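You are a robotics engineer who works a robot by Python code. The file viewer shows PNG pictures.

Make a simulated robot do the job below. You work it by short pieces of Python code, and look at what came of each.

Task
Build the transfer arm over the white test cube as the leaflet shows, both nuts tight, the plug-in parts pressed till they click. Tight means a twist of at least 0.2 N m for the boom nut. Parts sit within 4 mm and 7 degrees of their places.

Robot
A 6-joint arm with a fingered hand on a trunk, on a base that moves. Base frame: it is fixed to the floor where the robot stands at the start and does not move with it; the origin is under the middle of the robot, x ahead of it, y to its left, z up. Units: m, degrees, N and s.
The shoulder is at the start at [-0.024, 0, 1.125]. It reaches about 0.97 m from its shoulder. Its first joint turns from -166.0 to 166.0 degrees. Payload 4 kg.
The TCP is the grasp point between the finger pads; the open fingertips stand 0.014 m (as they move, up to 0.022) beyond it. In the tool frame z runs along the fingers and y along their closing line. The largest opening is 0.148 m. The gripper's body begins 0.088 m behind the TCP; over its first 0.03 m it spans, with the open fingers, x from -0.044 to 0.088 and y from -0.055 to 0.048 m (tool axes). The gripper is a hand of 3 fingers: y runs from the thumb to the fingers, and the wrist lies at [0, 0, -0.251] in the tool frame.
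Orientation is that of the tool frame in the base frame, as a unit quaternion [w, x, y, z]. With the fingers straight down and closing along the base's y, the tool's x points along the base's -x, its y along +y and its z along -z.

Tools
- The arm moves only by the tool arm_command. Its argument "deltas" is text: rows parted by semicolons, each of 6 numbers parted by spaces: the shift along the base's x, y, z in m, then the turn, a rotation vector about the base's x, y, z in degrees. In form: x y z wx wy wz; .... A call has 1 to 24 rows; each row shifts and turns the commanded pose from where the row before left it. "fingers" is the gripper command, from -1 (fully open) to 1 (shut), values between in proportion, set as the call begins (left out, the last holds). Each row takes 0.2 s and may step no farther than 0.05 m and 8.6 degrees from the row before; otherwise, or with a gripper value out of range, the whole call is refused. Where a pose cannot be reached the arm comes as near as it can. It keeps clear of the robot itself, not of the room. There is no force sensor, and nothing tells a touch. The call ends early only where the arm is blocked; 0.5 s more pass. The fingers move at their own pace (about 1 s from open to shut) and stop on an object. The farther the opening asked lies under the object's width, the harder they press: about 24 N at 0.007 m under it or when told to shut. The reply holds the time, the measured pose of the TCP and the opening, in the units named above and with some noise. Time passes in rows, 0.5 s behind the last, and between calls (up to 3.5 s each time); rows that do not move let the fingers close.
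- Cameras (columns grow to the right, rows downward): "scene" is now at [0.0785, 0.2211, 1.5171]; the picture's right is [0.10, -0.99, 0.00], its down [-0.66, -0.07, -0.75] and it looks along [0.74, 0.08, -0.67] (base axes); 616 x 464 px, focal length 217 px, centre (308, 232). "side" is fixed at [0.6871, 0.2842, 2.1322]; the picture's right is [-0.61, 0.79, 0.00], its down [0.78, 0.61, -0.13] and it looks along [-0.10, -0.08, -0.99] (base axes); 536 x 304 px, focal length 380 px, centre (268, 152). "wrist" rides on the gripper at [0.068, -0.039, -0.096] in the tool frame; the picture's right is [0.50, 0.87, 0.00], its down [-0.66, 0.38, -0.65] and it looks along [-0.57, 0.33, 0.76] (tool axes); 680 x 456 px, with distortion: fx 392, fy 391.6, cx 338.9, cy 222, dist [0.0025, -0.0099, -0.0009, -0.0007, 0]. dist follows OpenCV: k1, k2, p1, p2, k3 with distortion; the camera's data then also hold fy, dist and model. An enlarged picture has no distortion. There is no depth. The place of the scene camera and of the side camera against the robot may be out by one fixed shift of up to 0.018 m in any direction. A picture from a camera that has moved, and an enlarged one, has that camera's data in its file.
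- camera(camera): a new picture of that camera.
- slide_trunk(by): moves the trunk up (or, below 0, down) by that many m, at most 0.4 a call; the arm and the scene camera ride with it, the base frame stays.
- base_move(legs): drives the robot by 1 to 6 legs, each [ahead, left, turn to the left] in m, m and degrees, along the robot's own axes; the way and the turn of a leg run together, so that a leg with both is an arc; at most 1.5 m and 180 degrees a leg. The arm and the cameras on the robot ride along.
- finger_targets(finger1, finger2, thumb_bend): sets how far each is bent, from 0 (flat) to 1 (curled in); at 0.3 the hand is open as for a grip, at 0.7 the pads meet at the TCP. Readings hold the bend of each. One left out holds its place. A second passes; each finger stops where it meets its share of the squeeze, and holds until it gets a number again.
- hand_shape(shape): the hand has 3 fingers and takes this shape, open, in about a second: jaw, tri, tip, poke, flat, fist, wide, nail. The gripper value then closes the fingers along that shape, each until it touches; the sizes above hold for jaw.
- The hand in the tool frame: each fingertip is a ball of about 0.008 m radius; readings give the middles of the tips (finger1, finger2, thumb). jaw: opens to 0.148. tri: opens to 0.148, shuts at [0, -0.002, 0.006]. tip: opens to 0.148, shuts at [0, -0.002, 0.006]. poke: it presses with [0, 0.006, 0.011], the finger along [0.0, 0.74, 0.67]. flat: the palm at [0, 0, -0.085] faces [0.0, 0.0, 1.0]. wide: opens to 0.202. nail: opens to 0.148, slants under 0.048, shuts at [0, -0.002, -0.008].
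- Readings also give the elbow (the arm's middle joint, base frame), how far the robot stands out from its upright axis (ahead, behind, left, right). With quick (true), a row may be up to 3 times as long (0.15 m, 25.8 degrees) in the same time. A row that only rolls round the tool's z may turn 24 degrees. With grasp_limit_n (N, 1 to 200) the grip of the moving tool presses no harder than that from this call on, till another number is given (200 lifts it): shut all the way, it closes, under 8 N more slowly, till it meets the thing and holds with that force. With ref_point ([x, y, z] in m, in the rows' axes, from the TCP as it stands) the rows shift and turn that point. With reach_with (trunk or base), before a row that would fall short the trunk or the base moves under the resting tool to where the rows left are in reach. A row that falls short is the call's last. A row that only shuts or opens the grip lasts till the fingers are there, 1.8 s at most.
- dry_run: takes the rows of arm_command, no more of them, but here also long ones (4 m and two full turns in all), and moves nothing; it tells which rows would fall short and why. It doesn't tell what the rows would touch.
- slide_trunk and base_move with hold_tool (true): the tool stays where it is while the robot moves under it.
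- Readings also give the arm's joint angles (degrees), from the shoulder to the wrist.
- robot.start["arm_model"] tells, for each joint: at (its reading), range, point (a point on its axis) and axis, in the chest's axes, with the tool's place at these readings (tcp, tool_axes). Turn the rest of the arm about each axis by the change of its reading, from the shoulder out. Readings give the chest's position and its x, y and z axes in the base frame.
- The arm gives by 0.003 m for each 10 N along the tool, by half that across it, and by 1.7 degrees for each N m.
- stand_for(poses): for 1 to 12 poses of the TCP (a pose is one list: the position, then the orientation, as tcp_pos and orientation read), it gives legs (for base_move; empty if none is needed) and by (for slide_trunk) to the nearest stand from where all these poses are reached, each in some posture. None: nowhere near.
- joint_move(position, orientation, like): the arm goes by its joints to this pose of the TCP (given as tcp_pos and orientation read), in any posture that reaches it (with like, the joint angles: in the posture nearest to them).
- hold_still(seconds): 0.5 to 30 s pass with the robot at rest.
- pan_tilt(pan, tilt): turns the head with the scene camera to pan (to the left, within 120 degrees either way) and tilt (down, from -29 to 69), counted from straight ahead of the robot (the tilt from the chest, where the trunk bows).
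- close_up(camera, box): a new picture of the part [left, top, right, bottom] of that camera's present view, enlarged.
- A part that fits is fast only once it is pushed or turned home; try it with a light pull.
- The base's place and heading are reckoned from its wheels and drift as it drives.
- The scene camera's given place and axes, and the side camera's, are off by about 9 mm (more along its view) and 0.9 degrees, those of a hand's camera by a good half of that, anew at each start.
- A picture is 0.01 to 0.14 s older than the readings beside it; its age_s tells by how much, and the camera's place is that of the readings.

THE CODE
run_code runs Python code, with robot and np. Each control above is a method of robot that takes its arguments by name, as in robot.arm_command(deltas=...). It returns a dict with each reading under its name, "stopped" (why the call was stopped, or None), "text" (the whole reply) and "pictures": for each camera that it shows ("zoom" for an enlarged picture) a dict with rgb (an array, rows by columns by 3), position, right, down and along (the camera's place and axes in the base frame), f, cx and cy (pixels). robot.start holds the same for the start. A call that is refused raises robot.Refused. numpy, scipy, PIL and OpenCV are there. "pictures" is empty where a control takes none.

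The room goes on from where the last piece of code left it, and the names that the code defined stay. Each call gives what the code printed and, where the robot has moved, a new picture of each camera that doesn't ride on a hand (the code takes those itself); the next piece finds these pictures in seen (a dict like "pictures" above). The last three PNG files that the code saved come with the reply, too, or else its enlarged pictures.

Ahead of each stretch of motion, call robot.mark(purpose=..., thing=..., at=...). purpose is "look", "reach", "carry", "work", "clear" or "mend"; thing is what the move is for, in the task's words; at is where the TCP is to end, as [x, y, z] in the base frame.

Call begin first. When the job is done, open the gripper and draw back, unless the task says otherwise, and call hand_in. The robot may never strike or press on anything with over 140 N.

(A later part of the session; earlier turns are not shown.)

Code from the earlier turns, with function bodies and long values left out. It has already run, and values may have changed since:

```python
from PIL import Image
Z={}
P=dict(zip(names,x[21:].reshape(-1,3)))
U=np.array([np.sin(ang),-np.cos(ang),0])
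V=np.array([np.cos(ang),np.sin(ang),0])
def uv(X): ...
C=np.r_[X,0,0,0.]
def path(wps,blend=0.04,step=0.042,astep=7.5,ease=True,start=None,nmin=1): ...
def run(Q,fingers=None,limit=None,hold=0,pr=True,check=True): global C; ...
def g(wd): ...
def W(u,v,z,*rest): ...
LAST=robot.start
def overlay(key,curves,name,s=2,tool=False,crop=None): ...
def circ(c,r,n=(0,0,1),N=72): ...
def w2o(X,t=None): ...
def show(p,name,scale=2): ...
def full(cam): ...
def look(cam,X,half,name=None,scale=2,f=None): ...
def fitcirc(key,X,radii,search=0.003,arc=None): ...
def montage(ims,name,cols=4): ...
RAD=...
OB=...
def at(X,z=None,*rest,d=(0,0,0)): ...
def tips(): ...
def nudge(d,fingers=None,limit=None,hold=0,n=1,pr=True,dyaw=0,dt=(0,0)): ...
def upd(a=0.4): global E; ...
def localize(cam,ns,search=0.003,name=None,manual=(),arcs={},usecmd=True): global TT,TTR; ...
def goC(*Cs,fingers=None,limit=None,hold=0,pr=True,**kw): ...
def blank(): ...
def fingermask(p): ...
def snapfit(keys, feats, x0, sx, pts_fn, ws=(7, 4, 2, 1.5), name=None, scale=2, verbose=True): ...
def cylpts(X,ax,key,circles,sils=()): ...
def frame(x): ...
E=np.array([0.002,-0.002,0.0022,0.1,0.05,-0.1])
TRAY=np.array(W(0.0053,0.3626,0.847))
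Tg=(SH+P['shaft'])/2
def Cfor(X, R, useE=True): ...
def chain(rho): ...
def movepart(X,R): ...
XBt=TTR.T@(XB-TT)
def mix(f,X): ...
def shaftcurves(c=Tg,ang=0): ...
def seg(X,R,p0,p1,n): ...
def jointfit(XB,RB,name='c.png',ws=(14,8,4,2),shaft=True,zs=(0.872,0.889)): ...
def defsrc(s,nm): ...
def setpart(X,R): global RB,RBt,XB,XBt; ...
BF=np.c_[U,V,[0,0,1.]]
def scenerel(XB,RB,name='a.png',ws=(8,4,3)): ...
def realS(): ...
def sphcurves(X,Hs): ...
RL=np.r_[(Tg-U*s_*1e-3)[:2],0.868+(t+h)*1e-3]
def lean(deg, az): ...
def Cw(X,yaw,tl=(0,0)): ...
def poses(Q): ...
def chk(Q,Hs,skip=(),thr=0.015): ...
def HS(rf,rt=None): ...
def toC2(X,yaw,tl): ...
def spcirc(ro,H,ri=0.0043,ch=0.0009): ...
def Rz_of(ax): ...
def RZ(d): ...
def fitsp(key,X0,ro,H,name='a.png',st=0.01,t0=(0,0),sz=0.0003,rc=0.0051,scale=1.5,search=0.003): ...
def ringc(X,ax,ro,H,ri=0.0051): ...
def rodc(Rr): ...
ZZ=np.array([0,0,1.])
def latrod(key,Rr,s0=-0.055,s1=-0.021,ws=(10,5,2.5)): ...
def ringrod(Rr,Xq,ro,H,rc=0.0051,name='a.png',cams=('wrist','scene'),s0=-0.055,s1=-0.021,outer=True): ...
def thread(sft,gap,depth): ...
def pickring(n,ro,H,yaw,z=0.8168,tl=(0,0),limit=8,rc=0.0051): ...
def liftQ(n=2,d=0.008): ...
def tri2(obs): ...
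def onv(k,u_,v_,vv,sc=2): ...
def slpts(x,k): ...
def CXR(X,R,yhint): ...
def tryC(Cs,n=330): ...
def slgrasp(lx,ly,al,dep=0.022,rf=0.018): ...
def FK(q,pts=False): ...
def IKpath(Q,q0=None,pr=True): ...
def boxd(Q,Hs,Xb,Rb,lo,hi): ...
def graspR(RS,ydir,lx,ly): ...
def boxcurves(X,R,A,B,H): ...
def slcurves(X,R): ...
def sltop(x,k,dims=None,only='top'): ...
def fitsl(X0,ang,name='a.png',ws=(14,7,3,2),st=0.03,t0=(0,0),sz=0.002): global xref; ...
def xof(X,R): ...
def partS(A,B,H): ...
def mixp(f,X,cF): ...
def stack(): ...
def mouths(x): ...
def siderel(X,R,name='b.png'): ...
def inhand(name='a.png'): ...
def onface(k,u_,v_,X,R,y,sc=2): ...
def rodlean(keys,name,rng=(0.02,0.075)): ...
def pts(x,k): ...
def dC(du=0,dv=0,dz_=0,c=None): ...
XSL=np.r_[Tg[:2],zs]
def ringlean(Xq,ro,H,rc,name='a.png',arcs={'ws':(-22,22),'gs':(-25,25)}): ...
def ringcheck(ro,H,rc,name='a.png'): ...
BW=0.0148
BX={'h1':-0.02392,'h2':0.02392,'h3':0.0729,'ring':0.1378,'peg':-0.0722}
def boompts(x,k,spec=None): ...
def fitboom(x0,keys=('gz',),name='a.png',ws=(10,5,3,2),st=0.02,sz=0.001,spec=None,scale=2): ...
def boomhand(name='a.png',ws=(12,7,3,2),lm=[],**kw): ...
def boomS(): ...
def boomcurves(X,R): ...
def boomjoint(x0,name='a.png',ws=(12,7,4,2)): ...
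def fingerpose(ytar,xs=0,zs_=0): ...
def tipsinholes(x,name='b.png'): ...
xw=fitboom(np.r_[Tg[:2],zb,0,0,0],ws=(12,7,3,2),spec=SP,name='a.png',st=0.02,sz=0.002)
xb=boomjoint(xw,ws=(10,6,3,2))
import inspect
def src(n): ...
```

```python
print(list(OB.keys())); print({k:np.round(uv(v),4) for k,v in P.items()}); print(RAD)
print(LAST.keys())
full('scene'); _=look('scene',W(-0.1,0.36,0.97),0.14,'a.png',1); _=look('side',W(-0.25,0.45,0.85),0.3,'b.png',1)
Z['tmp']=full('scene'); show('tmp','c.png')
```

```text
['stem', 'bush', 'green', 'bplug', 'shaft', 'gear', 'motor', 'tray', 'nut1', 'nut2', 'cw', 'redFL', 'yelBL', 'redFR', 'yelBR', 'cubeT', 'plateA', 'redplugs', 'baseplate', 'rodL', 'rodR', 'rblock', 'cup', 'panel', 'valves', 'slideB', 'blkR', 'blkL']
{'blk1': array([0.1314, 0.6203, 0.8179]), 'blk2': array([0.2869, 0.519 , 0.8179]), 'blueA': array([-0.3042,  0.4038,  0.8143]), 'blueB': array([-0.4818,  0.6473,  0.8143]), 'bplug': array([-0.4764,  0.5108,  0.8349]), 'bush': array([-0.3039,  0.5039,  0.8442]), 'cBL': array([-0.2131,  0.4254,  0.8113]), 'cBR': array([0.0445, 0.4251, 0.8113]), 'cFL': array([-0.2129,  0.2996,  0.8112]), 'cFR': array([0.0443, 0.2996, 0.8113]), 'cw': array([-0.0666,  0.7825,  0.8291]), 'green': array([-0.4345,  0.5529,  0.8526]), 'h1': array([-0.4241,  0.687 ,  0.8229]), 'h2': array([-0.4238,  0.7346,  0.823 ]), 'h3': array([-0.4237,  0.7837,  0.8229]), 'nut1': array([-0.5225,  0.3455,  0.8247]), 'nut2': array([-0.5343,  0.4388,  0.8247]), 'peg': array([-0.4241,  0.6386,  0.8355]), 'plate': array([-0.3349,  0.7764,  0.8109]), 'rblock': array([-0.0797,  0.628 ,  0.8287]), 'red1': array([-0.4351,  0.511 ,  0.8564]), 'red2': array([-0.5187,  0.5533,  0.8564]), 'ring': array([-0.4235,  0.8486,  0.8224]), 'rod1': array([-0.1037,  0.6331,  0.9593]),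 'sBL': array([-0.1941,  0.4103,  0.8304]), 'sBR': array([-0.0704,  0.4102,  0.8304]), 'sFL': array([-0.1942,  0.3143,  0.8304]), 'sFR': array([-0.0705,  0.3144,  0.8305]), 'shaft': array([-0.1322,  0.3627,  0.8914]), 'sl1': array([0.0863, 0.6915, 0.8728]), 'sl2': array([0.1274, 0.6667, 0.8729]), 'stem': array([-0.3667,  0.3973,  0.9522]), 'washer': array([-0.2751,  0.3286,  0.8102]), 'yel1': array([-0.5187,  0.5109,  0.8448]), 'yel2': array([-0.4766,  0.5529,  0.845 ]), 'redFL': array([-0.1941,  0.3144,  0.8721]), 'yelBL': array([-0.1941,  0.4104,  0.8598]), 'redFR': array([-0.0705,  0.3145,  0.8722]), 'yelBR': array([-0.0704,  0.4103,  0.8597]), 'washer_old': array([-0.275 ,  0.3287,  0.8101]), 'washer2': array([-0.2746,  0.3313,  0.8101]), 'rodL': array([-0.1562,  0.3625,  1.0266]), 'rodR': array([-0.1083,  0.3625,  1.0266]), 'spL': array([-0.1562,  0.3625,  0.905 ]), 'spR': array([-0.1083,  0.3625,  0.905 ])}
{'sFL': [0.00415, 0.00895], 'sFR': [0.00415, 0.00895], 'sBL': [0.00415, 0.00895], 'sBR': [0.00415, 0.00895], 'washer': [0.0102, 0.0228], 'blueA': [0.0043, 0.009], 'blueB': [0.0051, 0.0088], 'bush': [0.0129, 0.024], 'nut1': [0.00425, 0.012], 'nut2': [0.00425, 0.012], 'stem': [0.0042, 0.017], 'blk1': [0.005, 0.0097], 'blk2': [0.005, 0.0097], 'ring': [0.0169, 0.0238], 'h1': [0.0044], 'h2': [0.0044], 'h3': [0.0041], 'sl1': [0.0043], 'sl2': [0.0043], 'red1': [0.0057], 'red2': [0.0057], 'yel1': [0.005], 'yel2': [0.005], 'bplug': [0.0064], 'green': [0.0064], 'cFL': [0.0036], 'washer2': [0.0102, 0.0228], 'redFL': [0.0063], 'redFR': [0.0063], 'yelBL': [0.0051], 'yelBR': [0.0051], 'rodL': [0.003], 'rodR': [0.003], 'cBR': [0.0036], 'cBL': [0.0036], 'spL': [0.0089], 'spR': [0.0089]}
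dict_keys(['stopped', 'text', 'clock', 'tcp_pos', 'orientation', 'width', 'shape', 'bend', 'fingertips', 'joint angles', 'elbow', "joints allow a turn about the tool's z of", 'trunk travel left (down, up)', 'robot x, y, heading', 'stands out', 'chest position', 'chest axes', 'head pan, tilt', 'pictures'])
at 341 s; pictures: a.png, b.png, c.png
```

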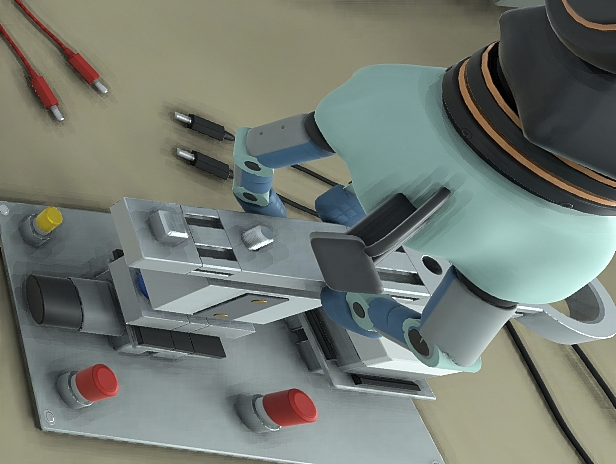

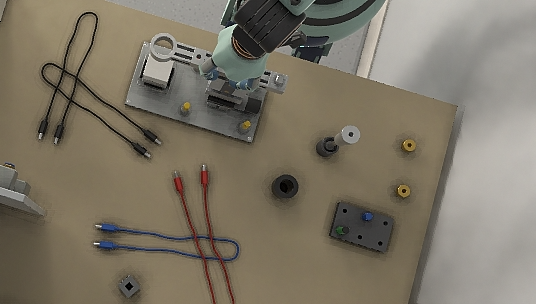

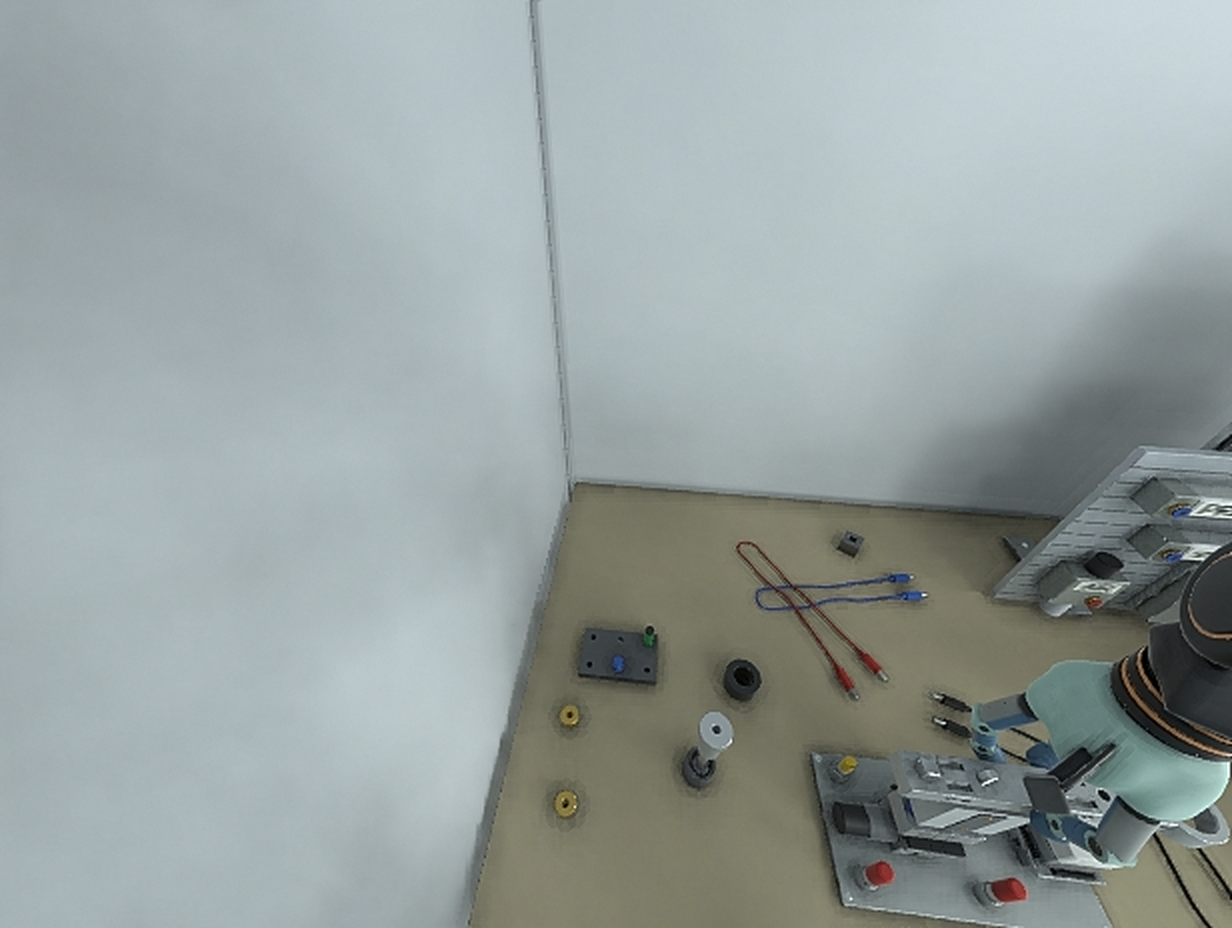

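```python
robot.mark(purpose='carry',thing='boom',at=list(map(float,C[:3]+E[:3])))
localize('wrist',[])
Tc=np.array(at(Tg,1.011))
Xn=Tc+RZ(0.9)@(TT-Tc)-0.0007*U+0.0009*V
c1=Cfor(Xn,RZ(0.9)@TTR); print(c1-C)
run(np.array([C,c1]))
xb=boomjoint(np.r_[Tc,0,0,0]); print(uv(xb[:3]), uv(xb[:3]+frame(xb)[:,0]*BX['ring']))
```

```text
resid [-0.  0. -0.  0.  0.  0.]
 true tcp uvz [-0.1131  0.3715  1.0109] yaw -69.62 tilt [-2.26 -2.63] true-cmd [ 2.61 -2.5   1.88]
[ 0.0008  0.0012  0.      0.9     0.0411 -0.0332]
t=341.5 tcp [0.3082 0.2399 1.0092] err mm [ 1.49 -3.03  0.15] yaw -68.79 (-68.91) tilt [-2.24 -2.62] w 0.0298 stop None
 snap n [197, 89, 79] median px 0.49
ang 0.99 lean [-0.09  0.29] camoff [-0.28  0.32  0.22] sd [0.1  0.12 0.2 ] [0.05 0.12 0.21]
 mouth h1 [  0.17   0.68 -35.97]
 mouth h2 [  0.17   1.5  -35.9 ]
[-0.1321  0.3637  1.0112] [0.0057 0.3661 1.0114]
at 342 s; pictures: scene, side, a.png
```

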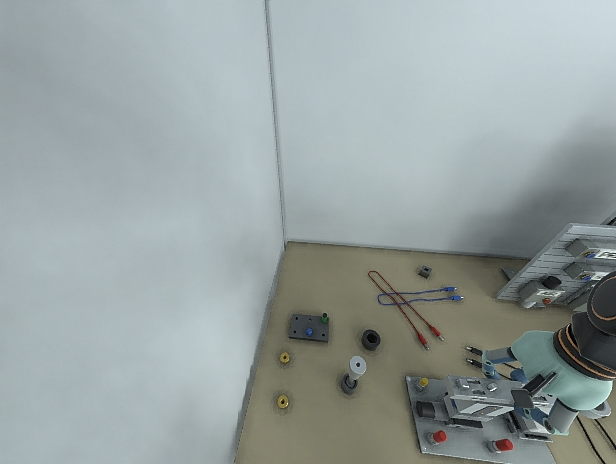

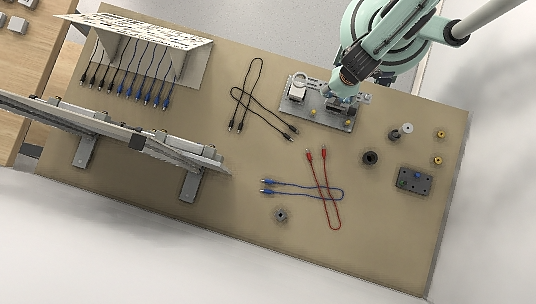

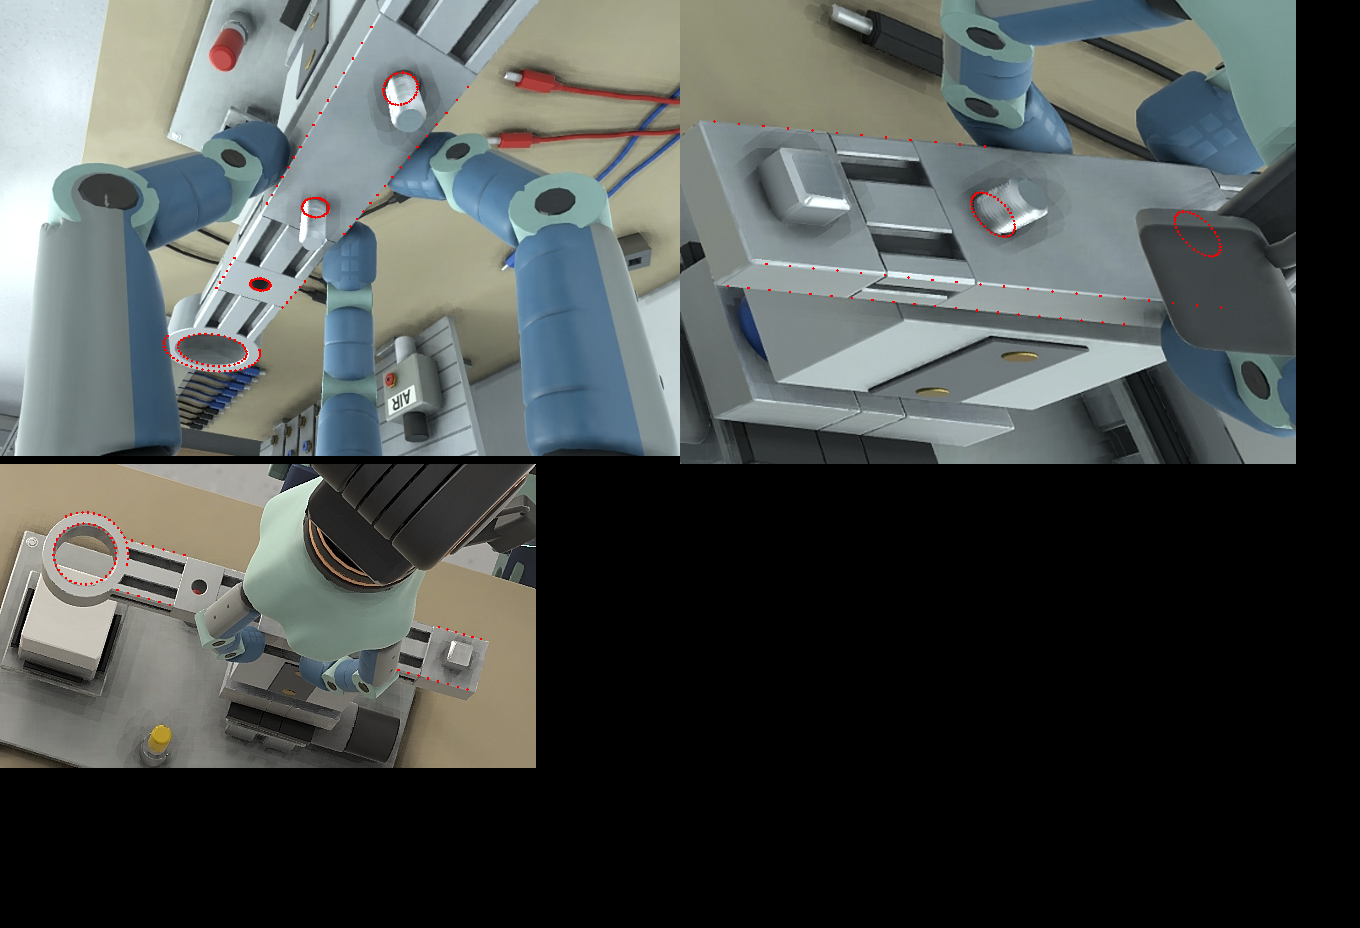

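```python
ims=[]
for n in ('nut1','nut2'):
    for cam in ('scene','side'):
        Z['t']=look(cam,np.array(P[n])-[0,0,0.01],0.02); im=Image.fromarray(Z['t']['rgb']); w_,h_=im.size
        ims.append(im.crop((w_//2-120,h_//2-120,w_//2+120,h_//2+120)).resize((600,600),Image.LANCZOS))
montage(ims,'a.png',2)
for rho in (0.014,0.018,0.02,0.025,0.03): print(rho,np.round(np.array(chain(rho))*1e3,1).tolist())
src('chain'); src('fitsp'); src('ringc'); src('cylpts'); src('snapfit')
print([k for k in Z if not k[1:2].isdigit()][:200])
```

```text
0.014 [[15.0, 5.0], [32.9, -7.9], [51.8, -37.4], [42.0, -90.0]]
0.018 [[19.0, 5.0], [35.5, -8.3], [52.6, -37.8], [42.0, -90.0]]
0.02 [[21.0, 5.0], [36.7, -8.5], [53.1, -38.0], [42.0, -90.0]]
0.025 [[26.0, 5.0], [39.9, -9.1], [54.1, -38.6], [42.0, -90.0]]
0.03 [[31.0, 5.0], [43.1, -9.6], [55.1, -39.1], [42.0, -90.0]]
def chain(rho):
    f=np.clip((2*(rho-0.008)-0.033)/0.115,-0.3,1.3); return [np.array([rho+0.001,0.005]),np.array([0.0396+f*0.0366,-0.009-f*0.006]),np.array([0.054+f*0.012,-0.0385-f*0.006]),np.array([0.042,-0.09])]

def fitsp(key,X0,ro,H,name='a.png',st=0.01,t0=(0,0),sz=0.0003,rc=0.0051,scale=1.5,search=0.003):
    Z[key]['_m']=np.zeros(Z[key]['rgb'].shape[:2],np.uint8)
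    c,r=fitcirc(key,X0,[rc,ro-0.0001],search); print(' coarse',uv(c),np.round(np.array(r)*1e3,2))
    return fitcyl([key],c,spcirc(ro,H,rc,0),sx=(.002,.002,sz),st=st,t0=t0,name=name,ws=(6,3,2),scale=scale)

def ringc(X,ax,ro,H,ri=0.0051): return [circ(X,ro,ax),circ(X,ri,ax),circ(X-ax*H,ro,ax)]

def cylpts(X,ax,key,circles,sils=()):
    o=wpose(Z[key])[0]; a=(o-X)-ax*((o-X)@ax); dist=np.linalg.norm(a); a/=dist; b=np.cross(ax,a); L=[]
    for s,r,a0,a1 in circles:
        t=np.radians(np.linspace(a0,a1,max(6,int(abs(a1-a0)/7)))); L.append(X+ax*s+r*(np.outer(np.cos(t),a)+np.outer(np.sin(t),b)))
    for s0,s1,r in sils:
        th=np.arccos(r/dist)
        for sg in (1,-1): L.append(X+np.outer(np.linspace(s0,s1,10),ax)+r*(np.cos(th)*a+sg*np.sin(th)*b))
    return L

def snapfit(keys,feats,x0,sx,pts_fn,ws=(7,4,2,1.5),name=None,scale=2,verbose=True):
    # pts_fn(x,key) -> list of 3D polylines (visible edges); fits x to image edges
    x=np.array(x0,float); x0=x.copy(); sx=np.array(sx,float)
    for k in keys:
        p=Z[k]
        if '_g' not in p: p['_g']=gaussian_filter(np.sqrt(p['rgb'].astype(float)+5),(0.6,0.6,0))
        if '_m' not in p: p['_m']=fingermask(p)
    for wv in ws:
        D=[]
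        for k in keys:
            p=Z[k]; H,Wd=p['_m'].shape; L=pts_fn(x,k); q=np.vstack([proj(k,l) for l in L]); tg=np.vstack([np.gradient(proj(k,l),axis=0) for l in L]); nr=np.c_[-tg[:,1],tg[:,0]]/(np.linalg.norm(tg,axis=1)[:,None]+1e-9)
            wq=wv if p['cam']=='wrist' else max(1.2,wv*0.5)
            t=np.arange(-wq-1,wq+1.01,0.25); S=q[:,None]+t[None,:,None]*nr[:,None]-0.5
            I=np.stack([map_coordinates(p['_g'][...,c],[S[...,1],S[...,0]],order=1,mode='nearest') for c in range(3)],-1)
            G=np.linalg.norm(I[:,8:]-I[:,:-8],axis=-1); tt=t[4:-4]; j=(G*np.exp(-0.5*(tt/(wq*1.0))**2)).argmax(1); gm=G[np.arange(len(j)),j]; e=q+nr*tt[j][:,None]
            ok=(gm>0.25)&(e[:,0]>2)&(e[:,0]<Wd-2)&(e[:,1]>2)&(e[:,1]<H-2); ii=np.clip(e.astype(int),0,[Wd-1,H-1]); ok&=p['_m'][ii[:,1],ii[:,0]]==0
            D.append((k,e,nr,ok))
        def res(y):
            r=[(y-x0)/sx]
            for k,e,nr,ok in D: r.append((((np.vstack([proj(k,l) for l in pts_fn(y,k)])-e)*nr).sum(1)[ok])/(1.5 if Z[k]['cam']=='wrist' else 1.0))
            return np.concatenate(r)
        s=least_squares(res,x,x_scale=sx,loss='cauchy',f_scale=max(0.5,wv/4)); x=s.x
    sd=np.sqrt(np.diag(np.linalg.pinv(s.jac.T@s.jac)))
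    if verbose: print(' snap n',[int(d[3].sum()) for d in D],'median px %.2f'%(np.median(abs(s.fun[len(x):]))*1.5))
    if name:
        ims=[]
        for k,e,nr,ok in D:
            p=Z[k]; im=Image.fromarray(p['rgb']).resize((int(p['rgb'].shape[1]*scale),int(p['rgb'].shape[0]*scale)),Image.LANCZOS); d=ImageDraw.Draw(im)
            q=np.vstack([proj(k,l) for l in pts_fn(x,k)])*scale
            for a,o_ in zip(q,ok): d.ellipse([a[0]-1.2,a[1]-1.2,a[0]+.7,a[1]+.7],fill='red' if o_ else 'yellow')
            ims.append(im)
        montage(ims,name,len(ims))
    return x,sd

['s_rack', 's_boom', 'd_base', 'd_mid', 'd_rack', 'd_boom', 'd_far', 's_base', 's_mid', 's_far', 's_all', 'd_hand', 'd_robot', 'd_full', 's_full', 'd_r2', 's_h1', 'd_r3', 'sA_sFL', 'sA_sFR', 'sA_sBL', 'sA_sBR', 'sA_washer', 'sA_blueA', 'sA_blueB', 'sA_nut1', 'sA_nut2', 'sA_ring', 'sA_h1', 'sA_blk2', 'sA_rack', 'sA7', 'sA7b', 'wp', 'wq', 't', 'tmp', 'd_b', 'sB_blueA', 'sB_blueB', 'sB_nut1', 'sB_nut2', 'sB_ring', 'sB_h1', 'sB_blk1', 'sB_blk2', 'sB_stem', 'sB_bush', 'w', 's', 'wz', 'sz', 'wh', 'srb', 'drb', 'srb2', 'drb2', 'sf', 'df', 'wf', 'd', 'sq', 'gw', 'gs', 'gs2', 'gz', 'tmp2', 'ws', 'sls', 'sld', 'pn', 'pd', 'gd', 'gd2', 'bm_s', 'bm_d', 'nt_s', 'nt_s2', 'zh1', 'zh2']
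at 342 s; pictures: a.png
```

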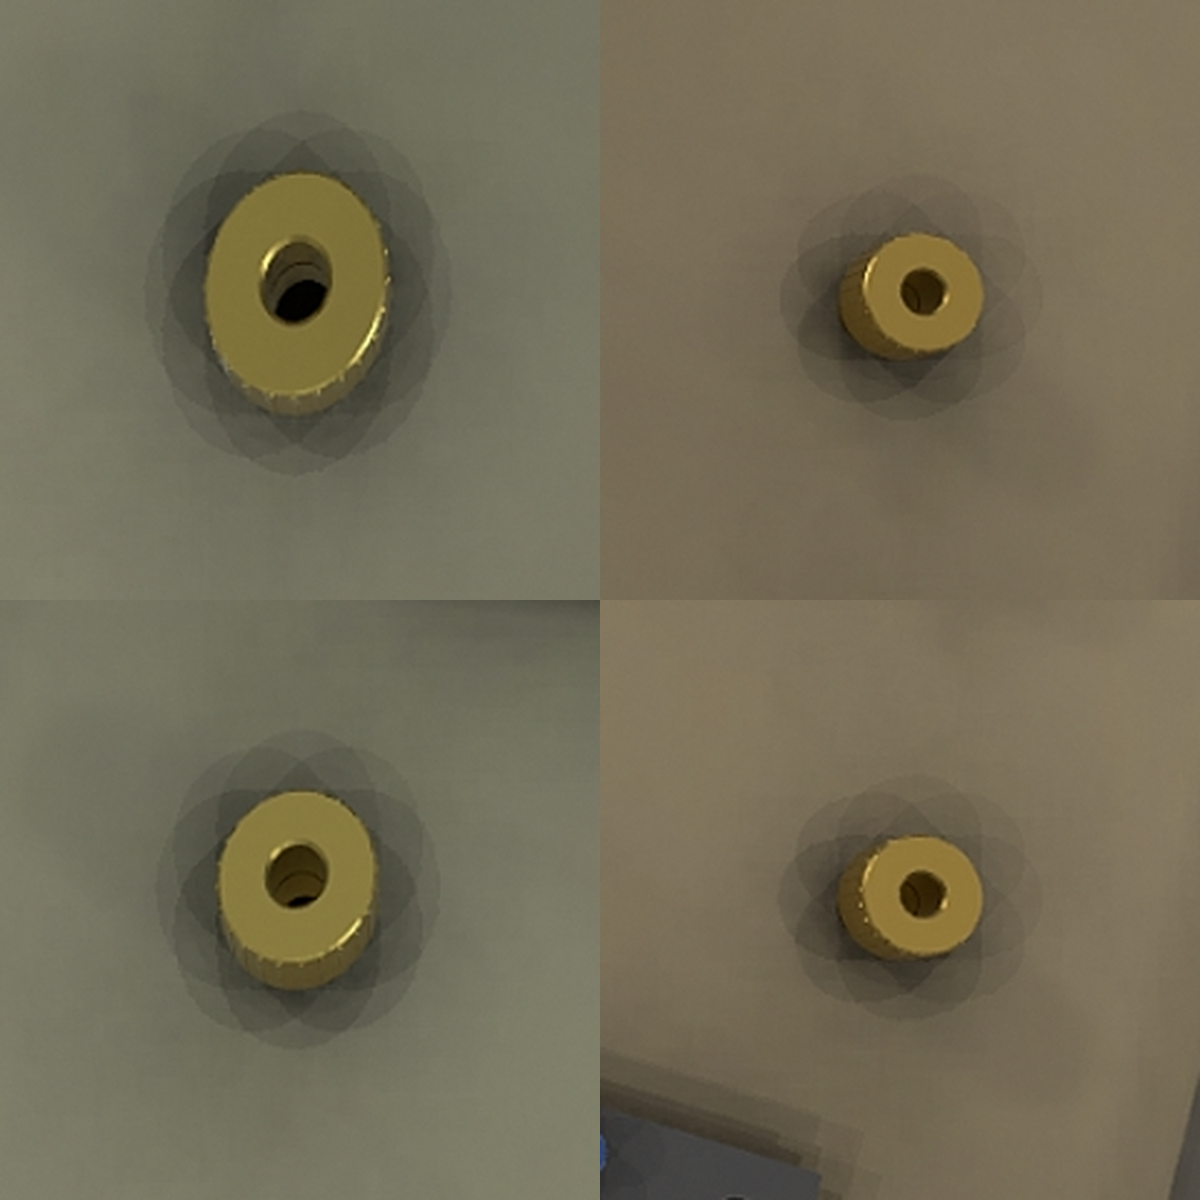

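```python
OB['boom']=[(W(Tg@U+x,0.3625,0)[:2],0.018,1.011) for x in np.arange(-0.074,0.116,0.012)]+[(W(Tg@U+0.1378,0.3625,0)[:2],0.025,1.011)]
OB['peg']=[(W(Tg@U-0.0722,0.3625,0)[:2],0.0085,1.0235)]
print(OB['rodL'],OB['nut1'],OB['stem'])
cUp=dC(0,0.002,0.055)
cN=Cw(at(P['nut1'],0.862),20)
cMid=Cw(W(-0.40,0.345,1.03),-10)
cMid2=Cw(at(P['nut1'],0.95),14)
Qa=np.array([C,C,C,dC(0,0.001,0.012),dC(0,0.002,0.035)])
Qb=path([cUp+[0,0,0.01,0,0,0],Cw(W(-0.25,0.36,1.075),-42),cMid,cMid2,cN],blend=0.05,start=Qa[-1])
chk(Qa,HS(0.041),skip=('boom',)); chk(Qb,HS(0.041)); IKpath(np.vstack([Qa,Qb[1:]])); blank()
```

```text
[(array([0.2834, 0.2747]), 0.004, np.float64(1.02665))] [(array([0.1384, 0.6124]), 0.012, np.float64(0.8240808142541213))] [(array([0.2412, 0.4839]), 0.0175, np.float64(0.9522086145778726))]
4 rows; near {}
16 rows; near {}
 min [-51. -25. 128. -16.  28. -28.] max [ 26.  17. 135.   3.  63. -18.   0.] end [-50.  17. 129. -16.  28. -26.]
at 342 s; pictures: n.png
```

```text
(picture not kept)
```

```python
robot.mark(purpose='clear',thing='boom',at=list(map(float,Qa[-1][:3]+E[:3])))
run(Qa,fingers=g(0.066),check=False)
robot.mark(purpose='reach',thing='boom nut',at=list(map(float,w2o(np.array(at(P['nut1'],0.8235))))))
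run(Qb,fingers=g(0.036)); upd(); tips()
localize('wrist',['nut1'],name=None)
Z['ws']=look('wrist',np.array(P['nut1'])-[0,0,0.01],0.025,'a.png',2); Z['wf']=full('wrist'); show('wf','b.png')
_=look('side',W(-0.09,0.36,1.0),0.09,'c.png',2)
```

```text
t=343.7 tcp [0.31   0.2402 1.046 ] err mm [ 1.42 -3.49  1.96] yaw -68.76 (-68.91) tilt [-2.42 -2.74] w 0.065 stop None
t=347.2 tcp [0.1411 0.6123 0.8616] err mm [ 2.82 -3.4   0.8 ] yaw 20.02 (19.96) tilt [ 0.01 -0.04] w 0.0363 stop None
E [ 2.66 -2.87  0.86] [ 0.04 -0.05  0.14] last [ 3.05 -3.91  0.42]
tips r [26.3 27.  26.4] z [5.8 5.9 5.4] centre [-0.41  0.15] R-8 18.55 bend [0.6, 0.6, 0.6]
  nut1 [-0.16 -1.22] r [ 4.25 11.8 ]
 resid [-0.8  1.2  0.2 -0.5 -0.4 -0.1 -0.3  0.4]
 true tcp uvz [-0.521   0.3464  0.8619] yaw 20.28 tilt [ 0.03 -0.1 ] true-cmd [ 3.79 -3.29  1.05]
at 347 s; pictures: scene, side, a.png, b.png, c.png
```

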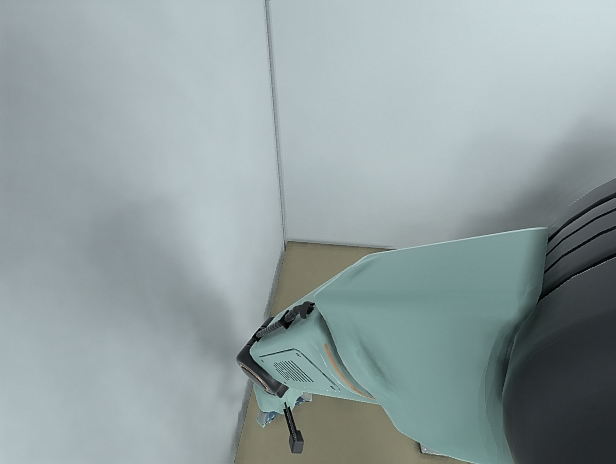

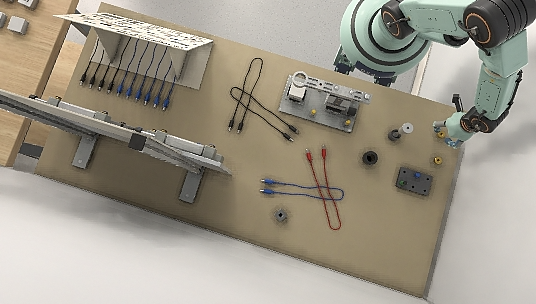

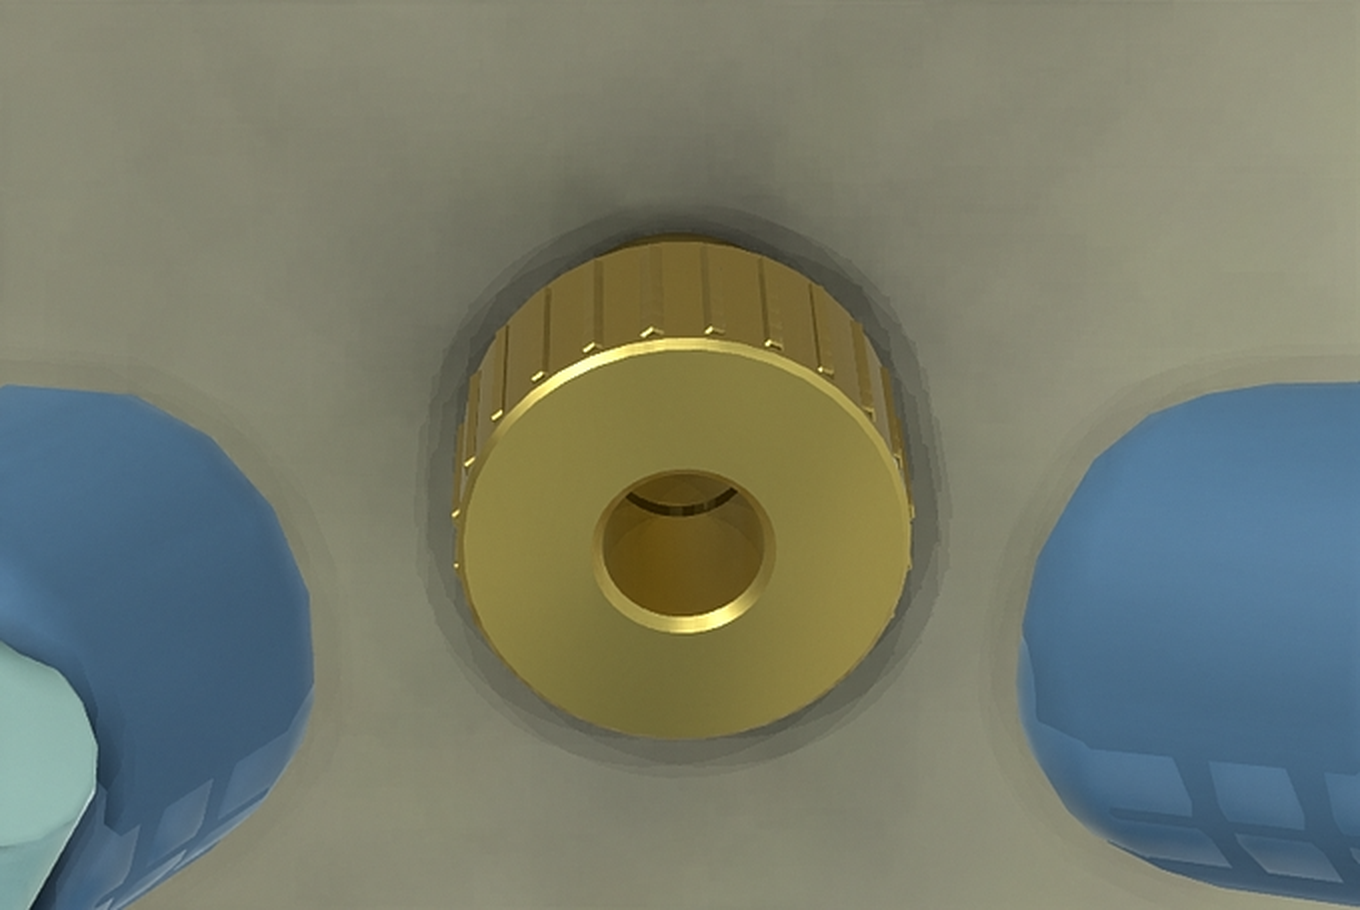

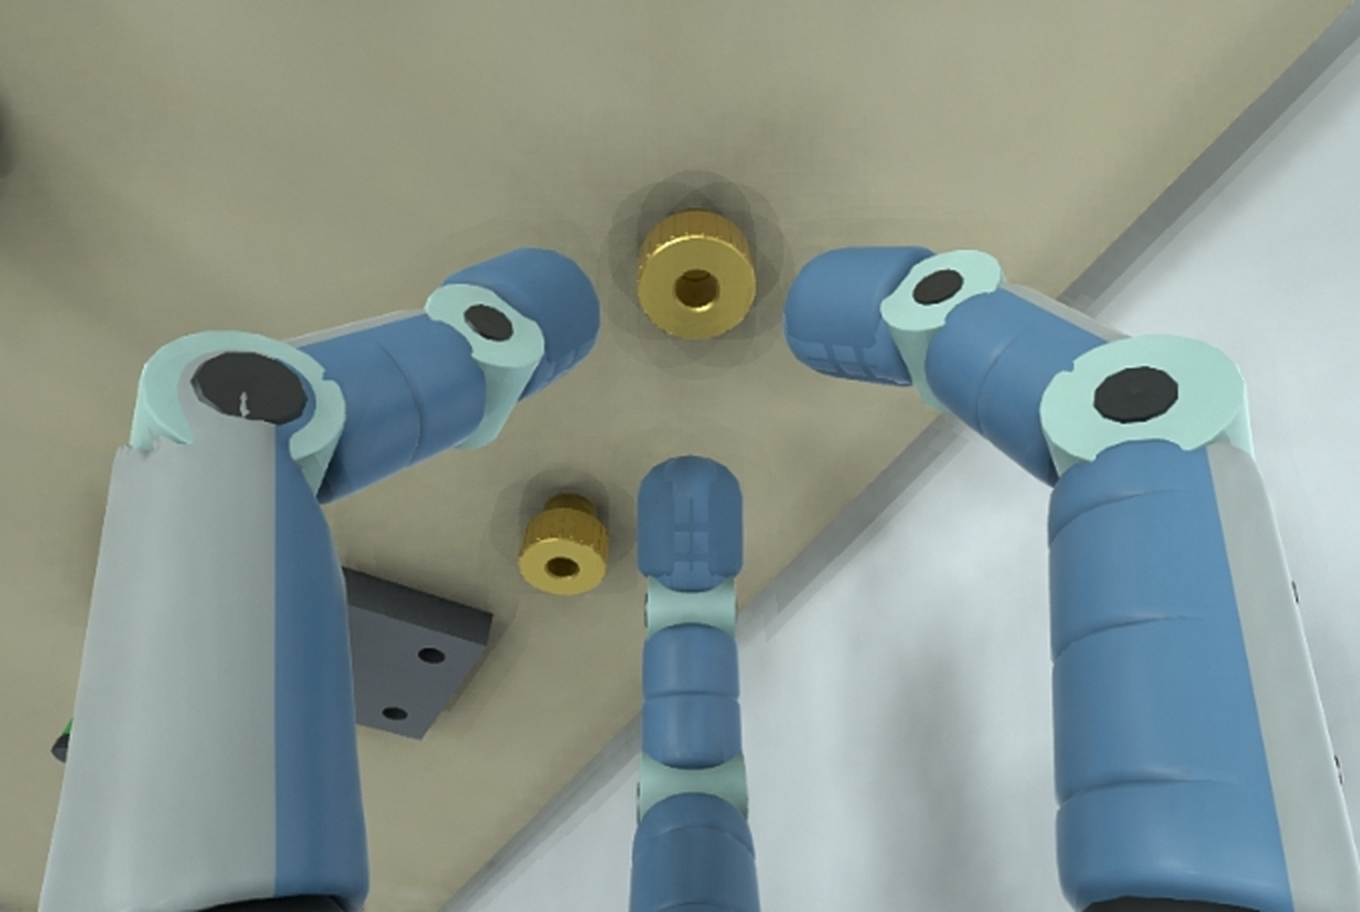

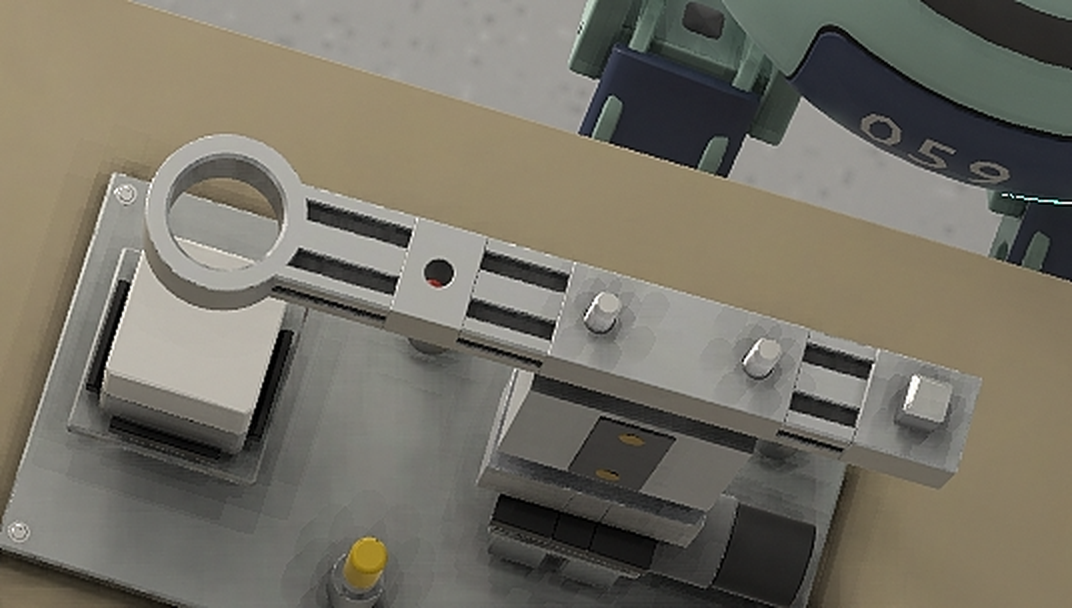

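```python
Z['w2']=look('wrist',np.array(P['nut2'])-[0,0,0.01],0.022)
Z['w2']['_m']=np.zeros(Z['w2']['rgb'].shape[:2],np.uint8)
c,r=fitcirc('w2',P['nut2'],[0.00425,0.0118],0.003); print(uv(c),r)
pf=lambda x,k: cylpts(c+x[0]*U+x[1]*V,ZZ,k,[(0,0.0043,0,355),(-0.0005,0.012,100,260),(-x[2],0.012,-70,70),(-0.0222,x[3],-60,60)])
x,sd=snapfit(['w2'],None,[0,0,0.013,0.007],[.001,.001,.003,.002],pf,ws=(20,10,4,2),name='a.png',scale=2); print(x,sd)
def boomside(x0,name='b.png',ws=(8,5,3)):
    Z['gd']=look('side',x0[:3]+0.037*U-[0,0,0.01],0.075); Z['gd']['_m']=fingermask(Z['gd']); w_=BW*1e3
    def pts(x,k):
        R=frame(x); X=x[:3]-0.0003*U-0.0002*V
        L=[seg(X,R,p0,p1,n) for p0,p1,n in [((-84,-w_,0),(115,-w_,0),40),((-84,w_,0),(115,w_,0),40)]]
        return L+[circ(X+R[:,0]*BX['ring'],0.0173,R[:,2])]+[circ(X+R[:,0]*BX['h3'],0.0044,R[:,2])[::2]]+cylpts(X+R[:,0]*BX['ring'],R[:,2],k,[(-0.0003,0.0239,90,220)])
    x,sd=snapfit(['gd'],None,x0,[.003,.003,.0002,.03,.002,.002],pts,ws=ws,name=name,scale=2)
    print('centre',np.round(uv(x[:3]-np.array(at(Tg,1.011)))*1e3,2),'ang %.2f'%np.degrees(x[3]),'ring',uv(x[:3]+frame(x)[:,0]*BX['ring'])); return x
xb=boomside(np.r_[at(Tg,1.011),0,0,0])
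```

```text
[-0.5343  0.4385  0.8247] [np.float64(0.00425), np.float64(0.01184)]
 snap n [101] median px 0.59
[-0.     -0.      0.0109  0.0067] [0.     0.0001 0.0001 0.0001]
 snap n [205] median px 0.46
centre [0.55 0.19 0.02] ang 0.68 ring [0.0061 0.3643 1.0111]
at 347 s; pictures: a.png, b.png
```

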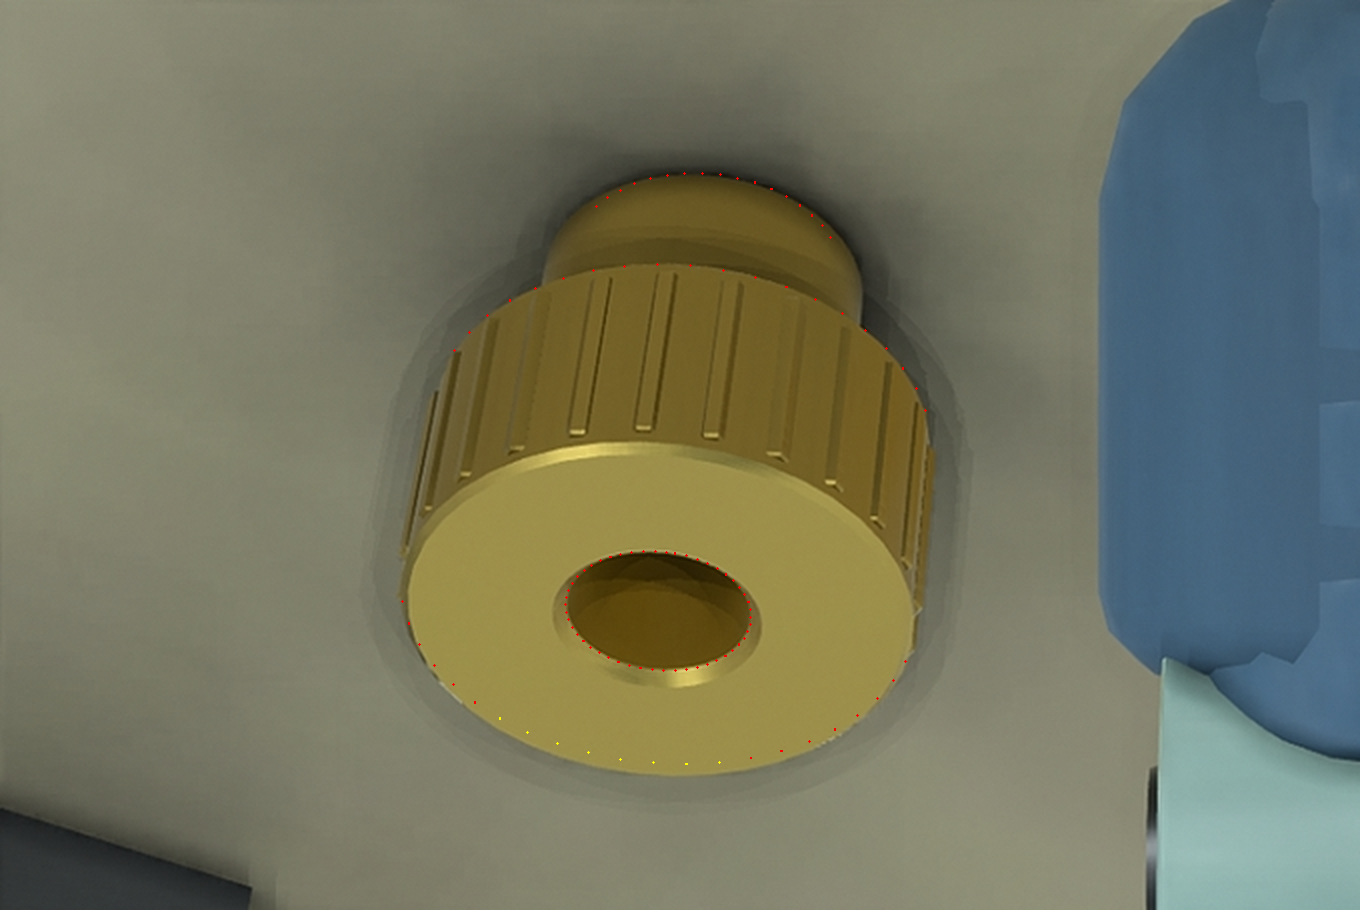

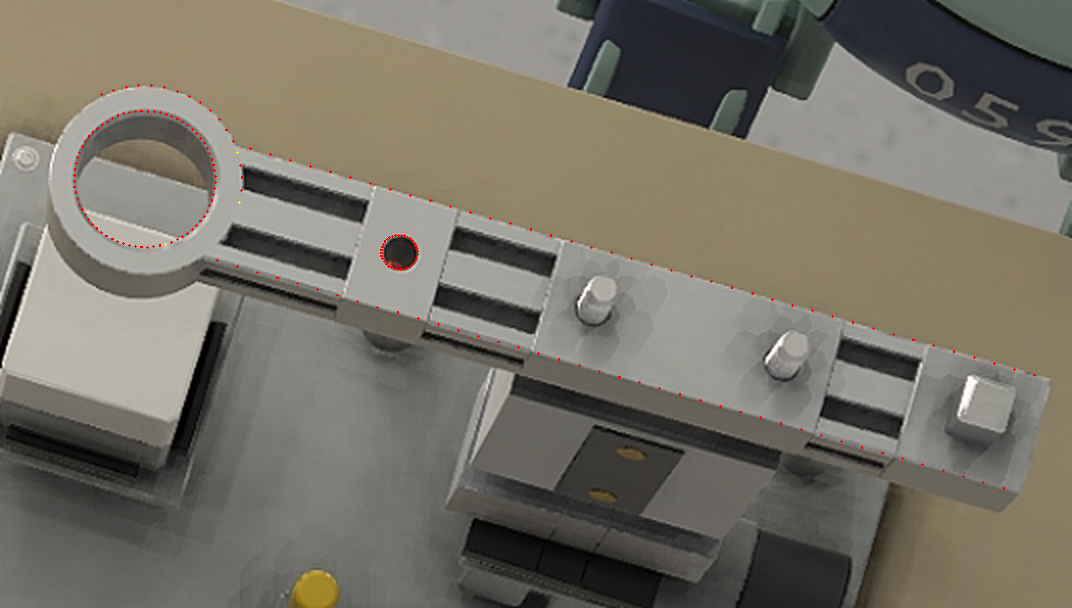

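```python
c1=toC2(at(P['nut1'],0.8243),20.0,(0,0)); goC(c1,step=0.012)
localize('wrist',['nut1']); d=np.array(at(P['nut1'],TT[2]))-TT; print('left',uv(d)*1e3)
assert np.linalg.norm(d)<0.002
nudge(d*0.8,fingers=1,limit=10,hold=2); tips(); localize('wrist',[])
def fitnut(key,X0,name='a.png',t0=(0,0),st=0.01,sz=0.0004,search=0.003,scale=2,coarse=True):
    Z[key]['_m']=np.zeros(Z[key]['rgb'].shape[:2],np.uint8)
    c=X0
    if coarse: c,r=fitcirc(key,X0,[0.00425,0.0118],search); print(' coarse',uv(c),np.round(np.array(r)*1e3,2))
    def pf(x,k):
        ax=ZZ+x[3]*U+x[4]*V; ax/=np.linalg.norm(ax)
        return cylpts(x[:3],ax,k,[(0,0.0043,0,355),(0,0.0118,-45,45),(-0.011,0.012,-35,35)])
    x,sd=snapfit([key],None,np.r_[c,t0],[.002,.002,sz,st,st],pf,ws=(8,4,2),name=name,scale=scale); print(' nut',uv(x[:3]),'lean',np.round(np.degrees(x[3:]),2)); return x
Z['ws']=look('wrist',TT-[0,0,0.005],0.022); x=fitnut('ws',np.array(at(TT,0.8247))); setpart(x[:3],BF); print(XBt*1e3)
```

```text
t=348.5 tcp [0.1387 0.6141 0.8244] err mm [ 1.74 -2.76  1.19] yaw 20.05 (19.97) tilt [-0.03 -0.08] w 0.0363 stop None
  nut1 [-0.49 -1.84] r [ 4.21 11.76]
 resid [-1.   1.3  0.1 -0.4 -0.3 -0.  -0.3  0.4]
 true tcp uvz [-0.5231  0.3452  0.8249] yaw 20.32 tilt [-0.02 -0.13] true-cmd [ 3.31 -2.88  1.62]
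left [0.5542 0.3107 0.    ]
t=350.1 tcp [0.1391 0.6137 0.8241] err mm [ 1.8  -2.83  0.88] yaw 19.96 (19.97) tilt [ 0.07 -0.05] w 0.0204 stop None
tips r [16.9 17.5 16. ] z [5.  5.4 4.7] centre [-0.27  0.83] R-8 8.83 bend [0.65, 0.65, 0.65]
 resid [-0.  0.  0.  0.  0.  0.]
 true tcp uvz [-0.5227  0.3445  0.8243] yaw 20.25 tilt [ 0.07 -0.05] true-cmd [ 2.33 -3.15  1.01]
 coarse [-0.5233  0.3437  0.8247] [ 4.21 11.92]
 snap n [71] median px 0.19
 nut [-0.5238  0.3445  0.8235] lean [-0.47 -0.26]
[0.0077 1.0863 0.7545]
at 350 s; pictures: scene, side, a.png
```

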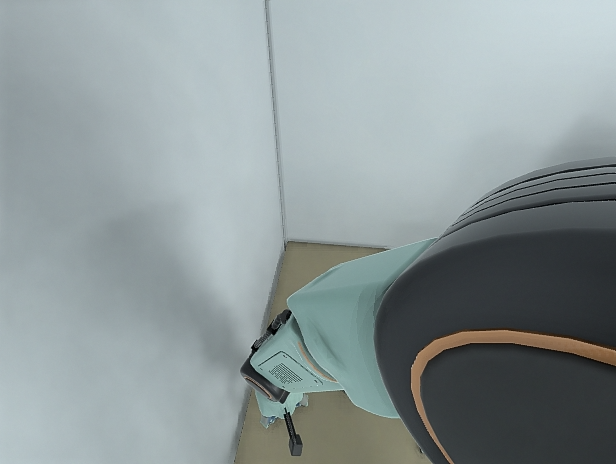

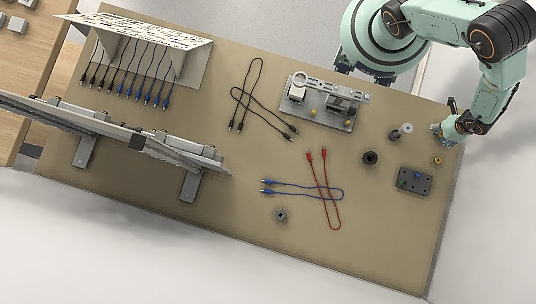

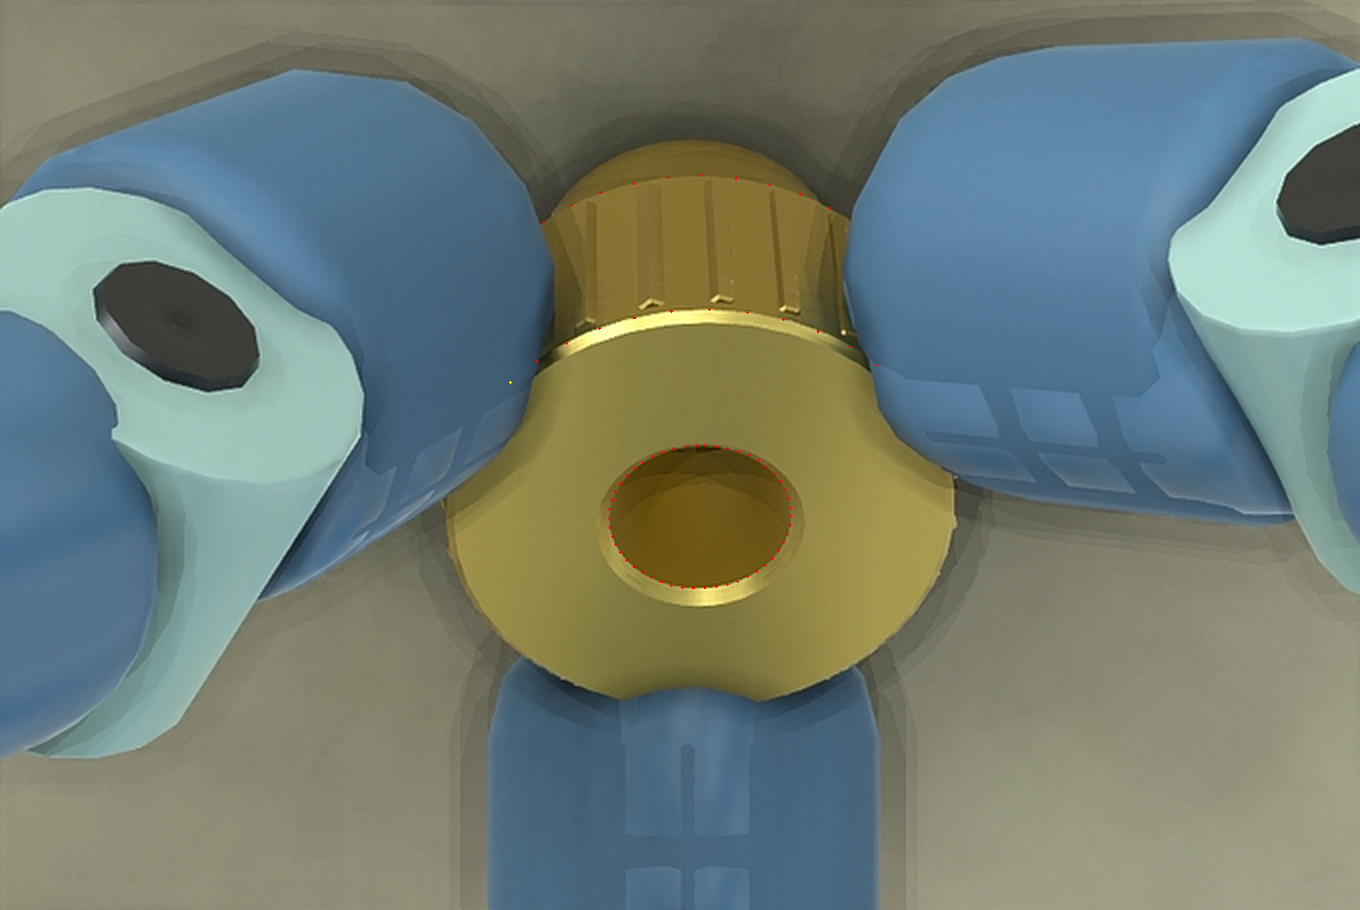

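```python
setpart(np.array(W(-0.5233,0.3438,0.8247)),BF); print(XBt*1e3); OB.pop('nut1',None)
HN=0.0222
Xt=np.array(at(RL,1.0265+0.007+HN))
cF=movepart(Xt,RZ(35)@BF); print(cF)
Q0=liftQ(2)
Q1=path([mixp(0.08,at(P['nut1'],0.93),cF),mixp(0.45,W(-0.40,0.345,1.05),cF),mixp(0.9,W(-0.2,0.3625,1.085),cF),cF+[0,0,0.012,0,0,0],cF],blend=[0.05,0.06,0.03,0.008],start=Q0[-1])
Q=np.vstack([Q0,Q1[1:]])
Hn=np.vstack([HS(0.017),[[0,0,0.016,0.007]]])
chk(Q[3:],Hn); IKpath(Q); blank()
```

```text
[ 0.6666  0.6022 -0.4488]
[ 0.2835  0.2798  1.0542 54.9669  0.0491 -0.0344]
13 rows; near {'rodL': 5.5}
 min [ -51.  -25.  128.  -20.   22. -147.] max [ 21.  22. 133.   4.  65. -22.   0.] end [  21.  -21.  132.    4.   60. -147.]
at 350 s; pictures: n.png
```

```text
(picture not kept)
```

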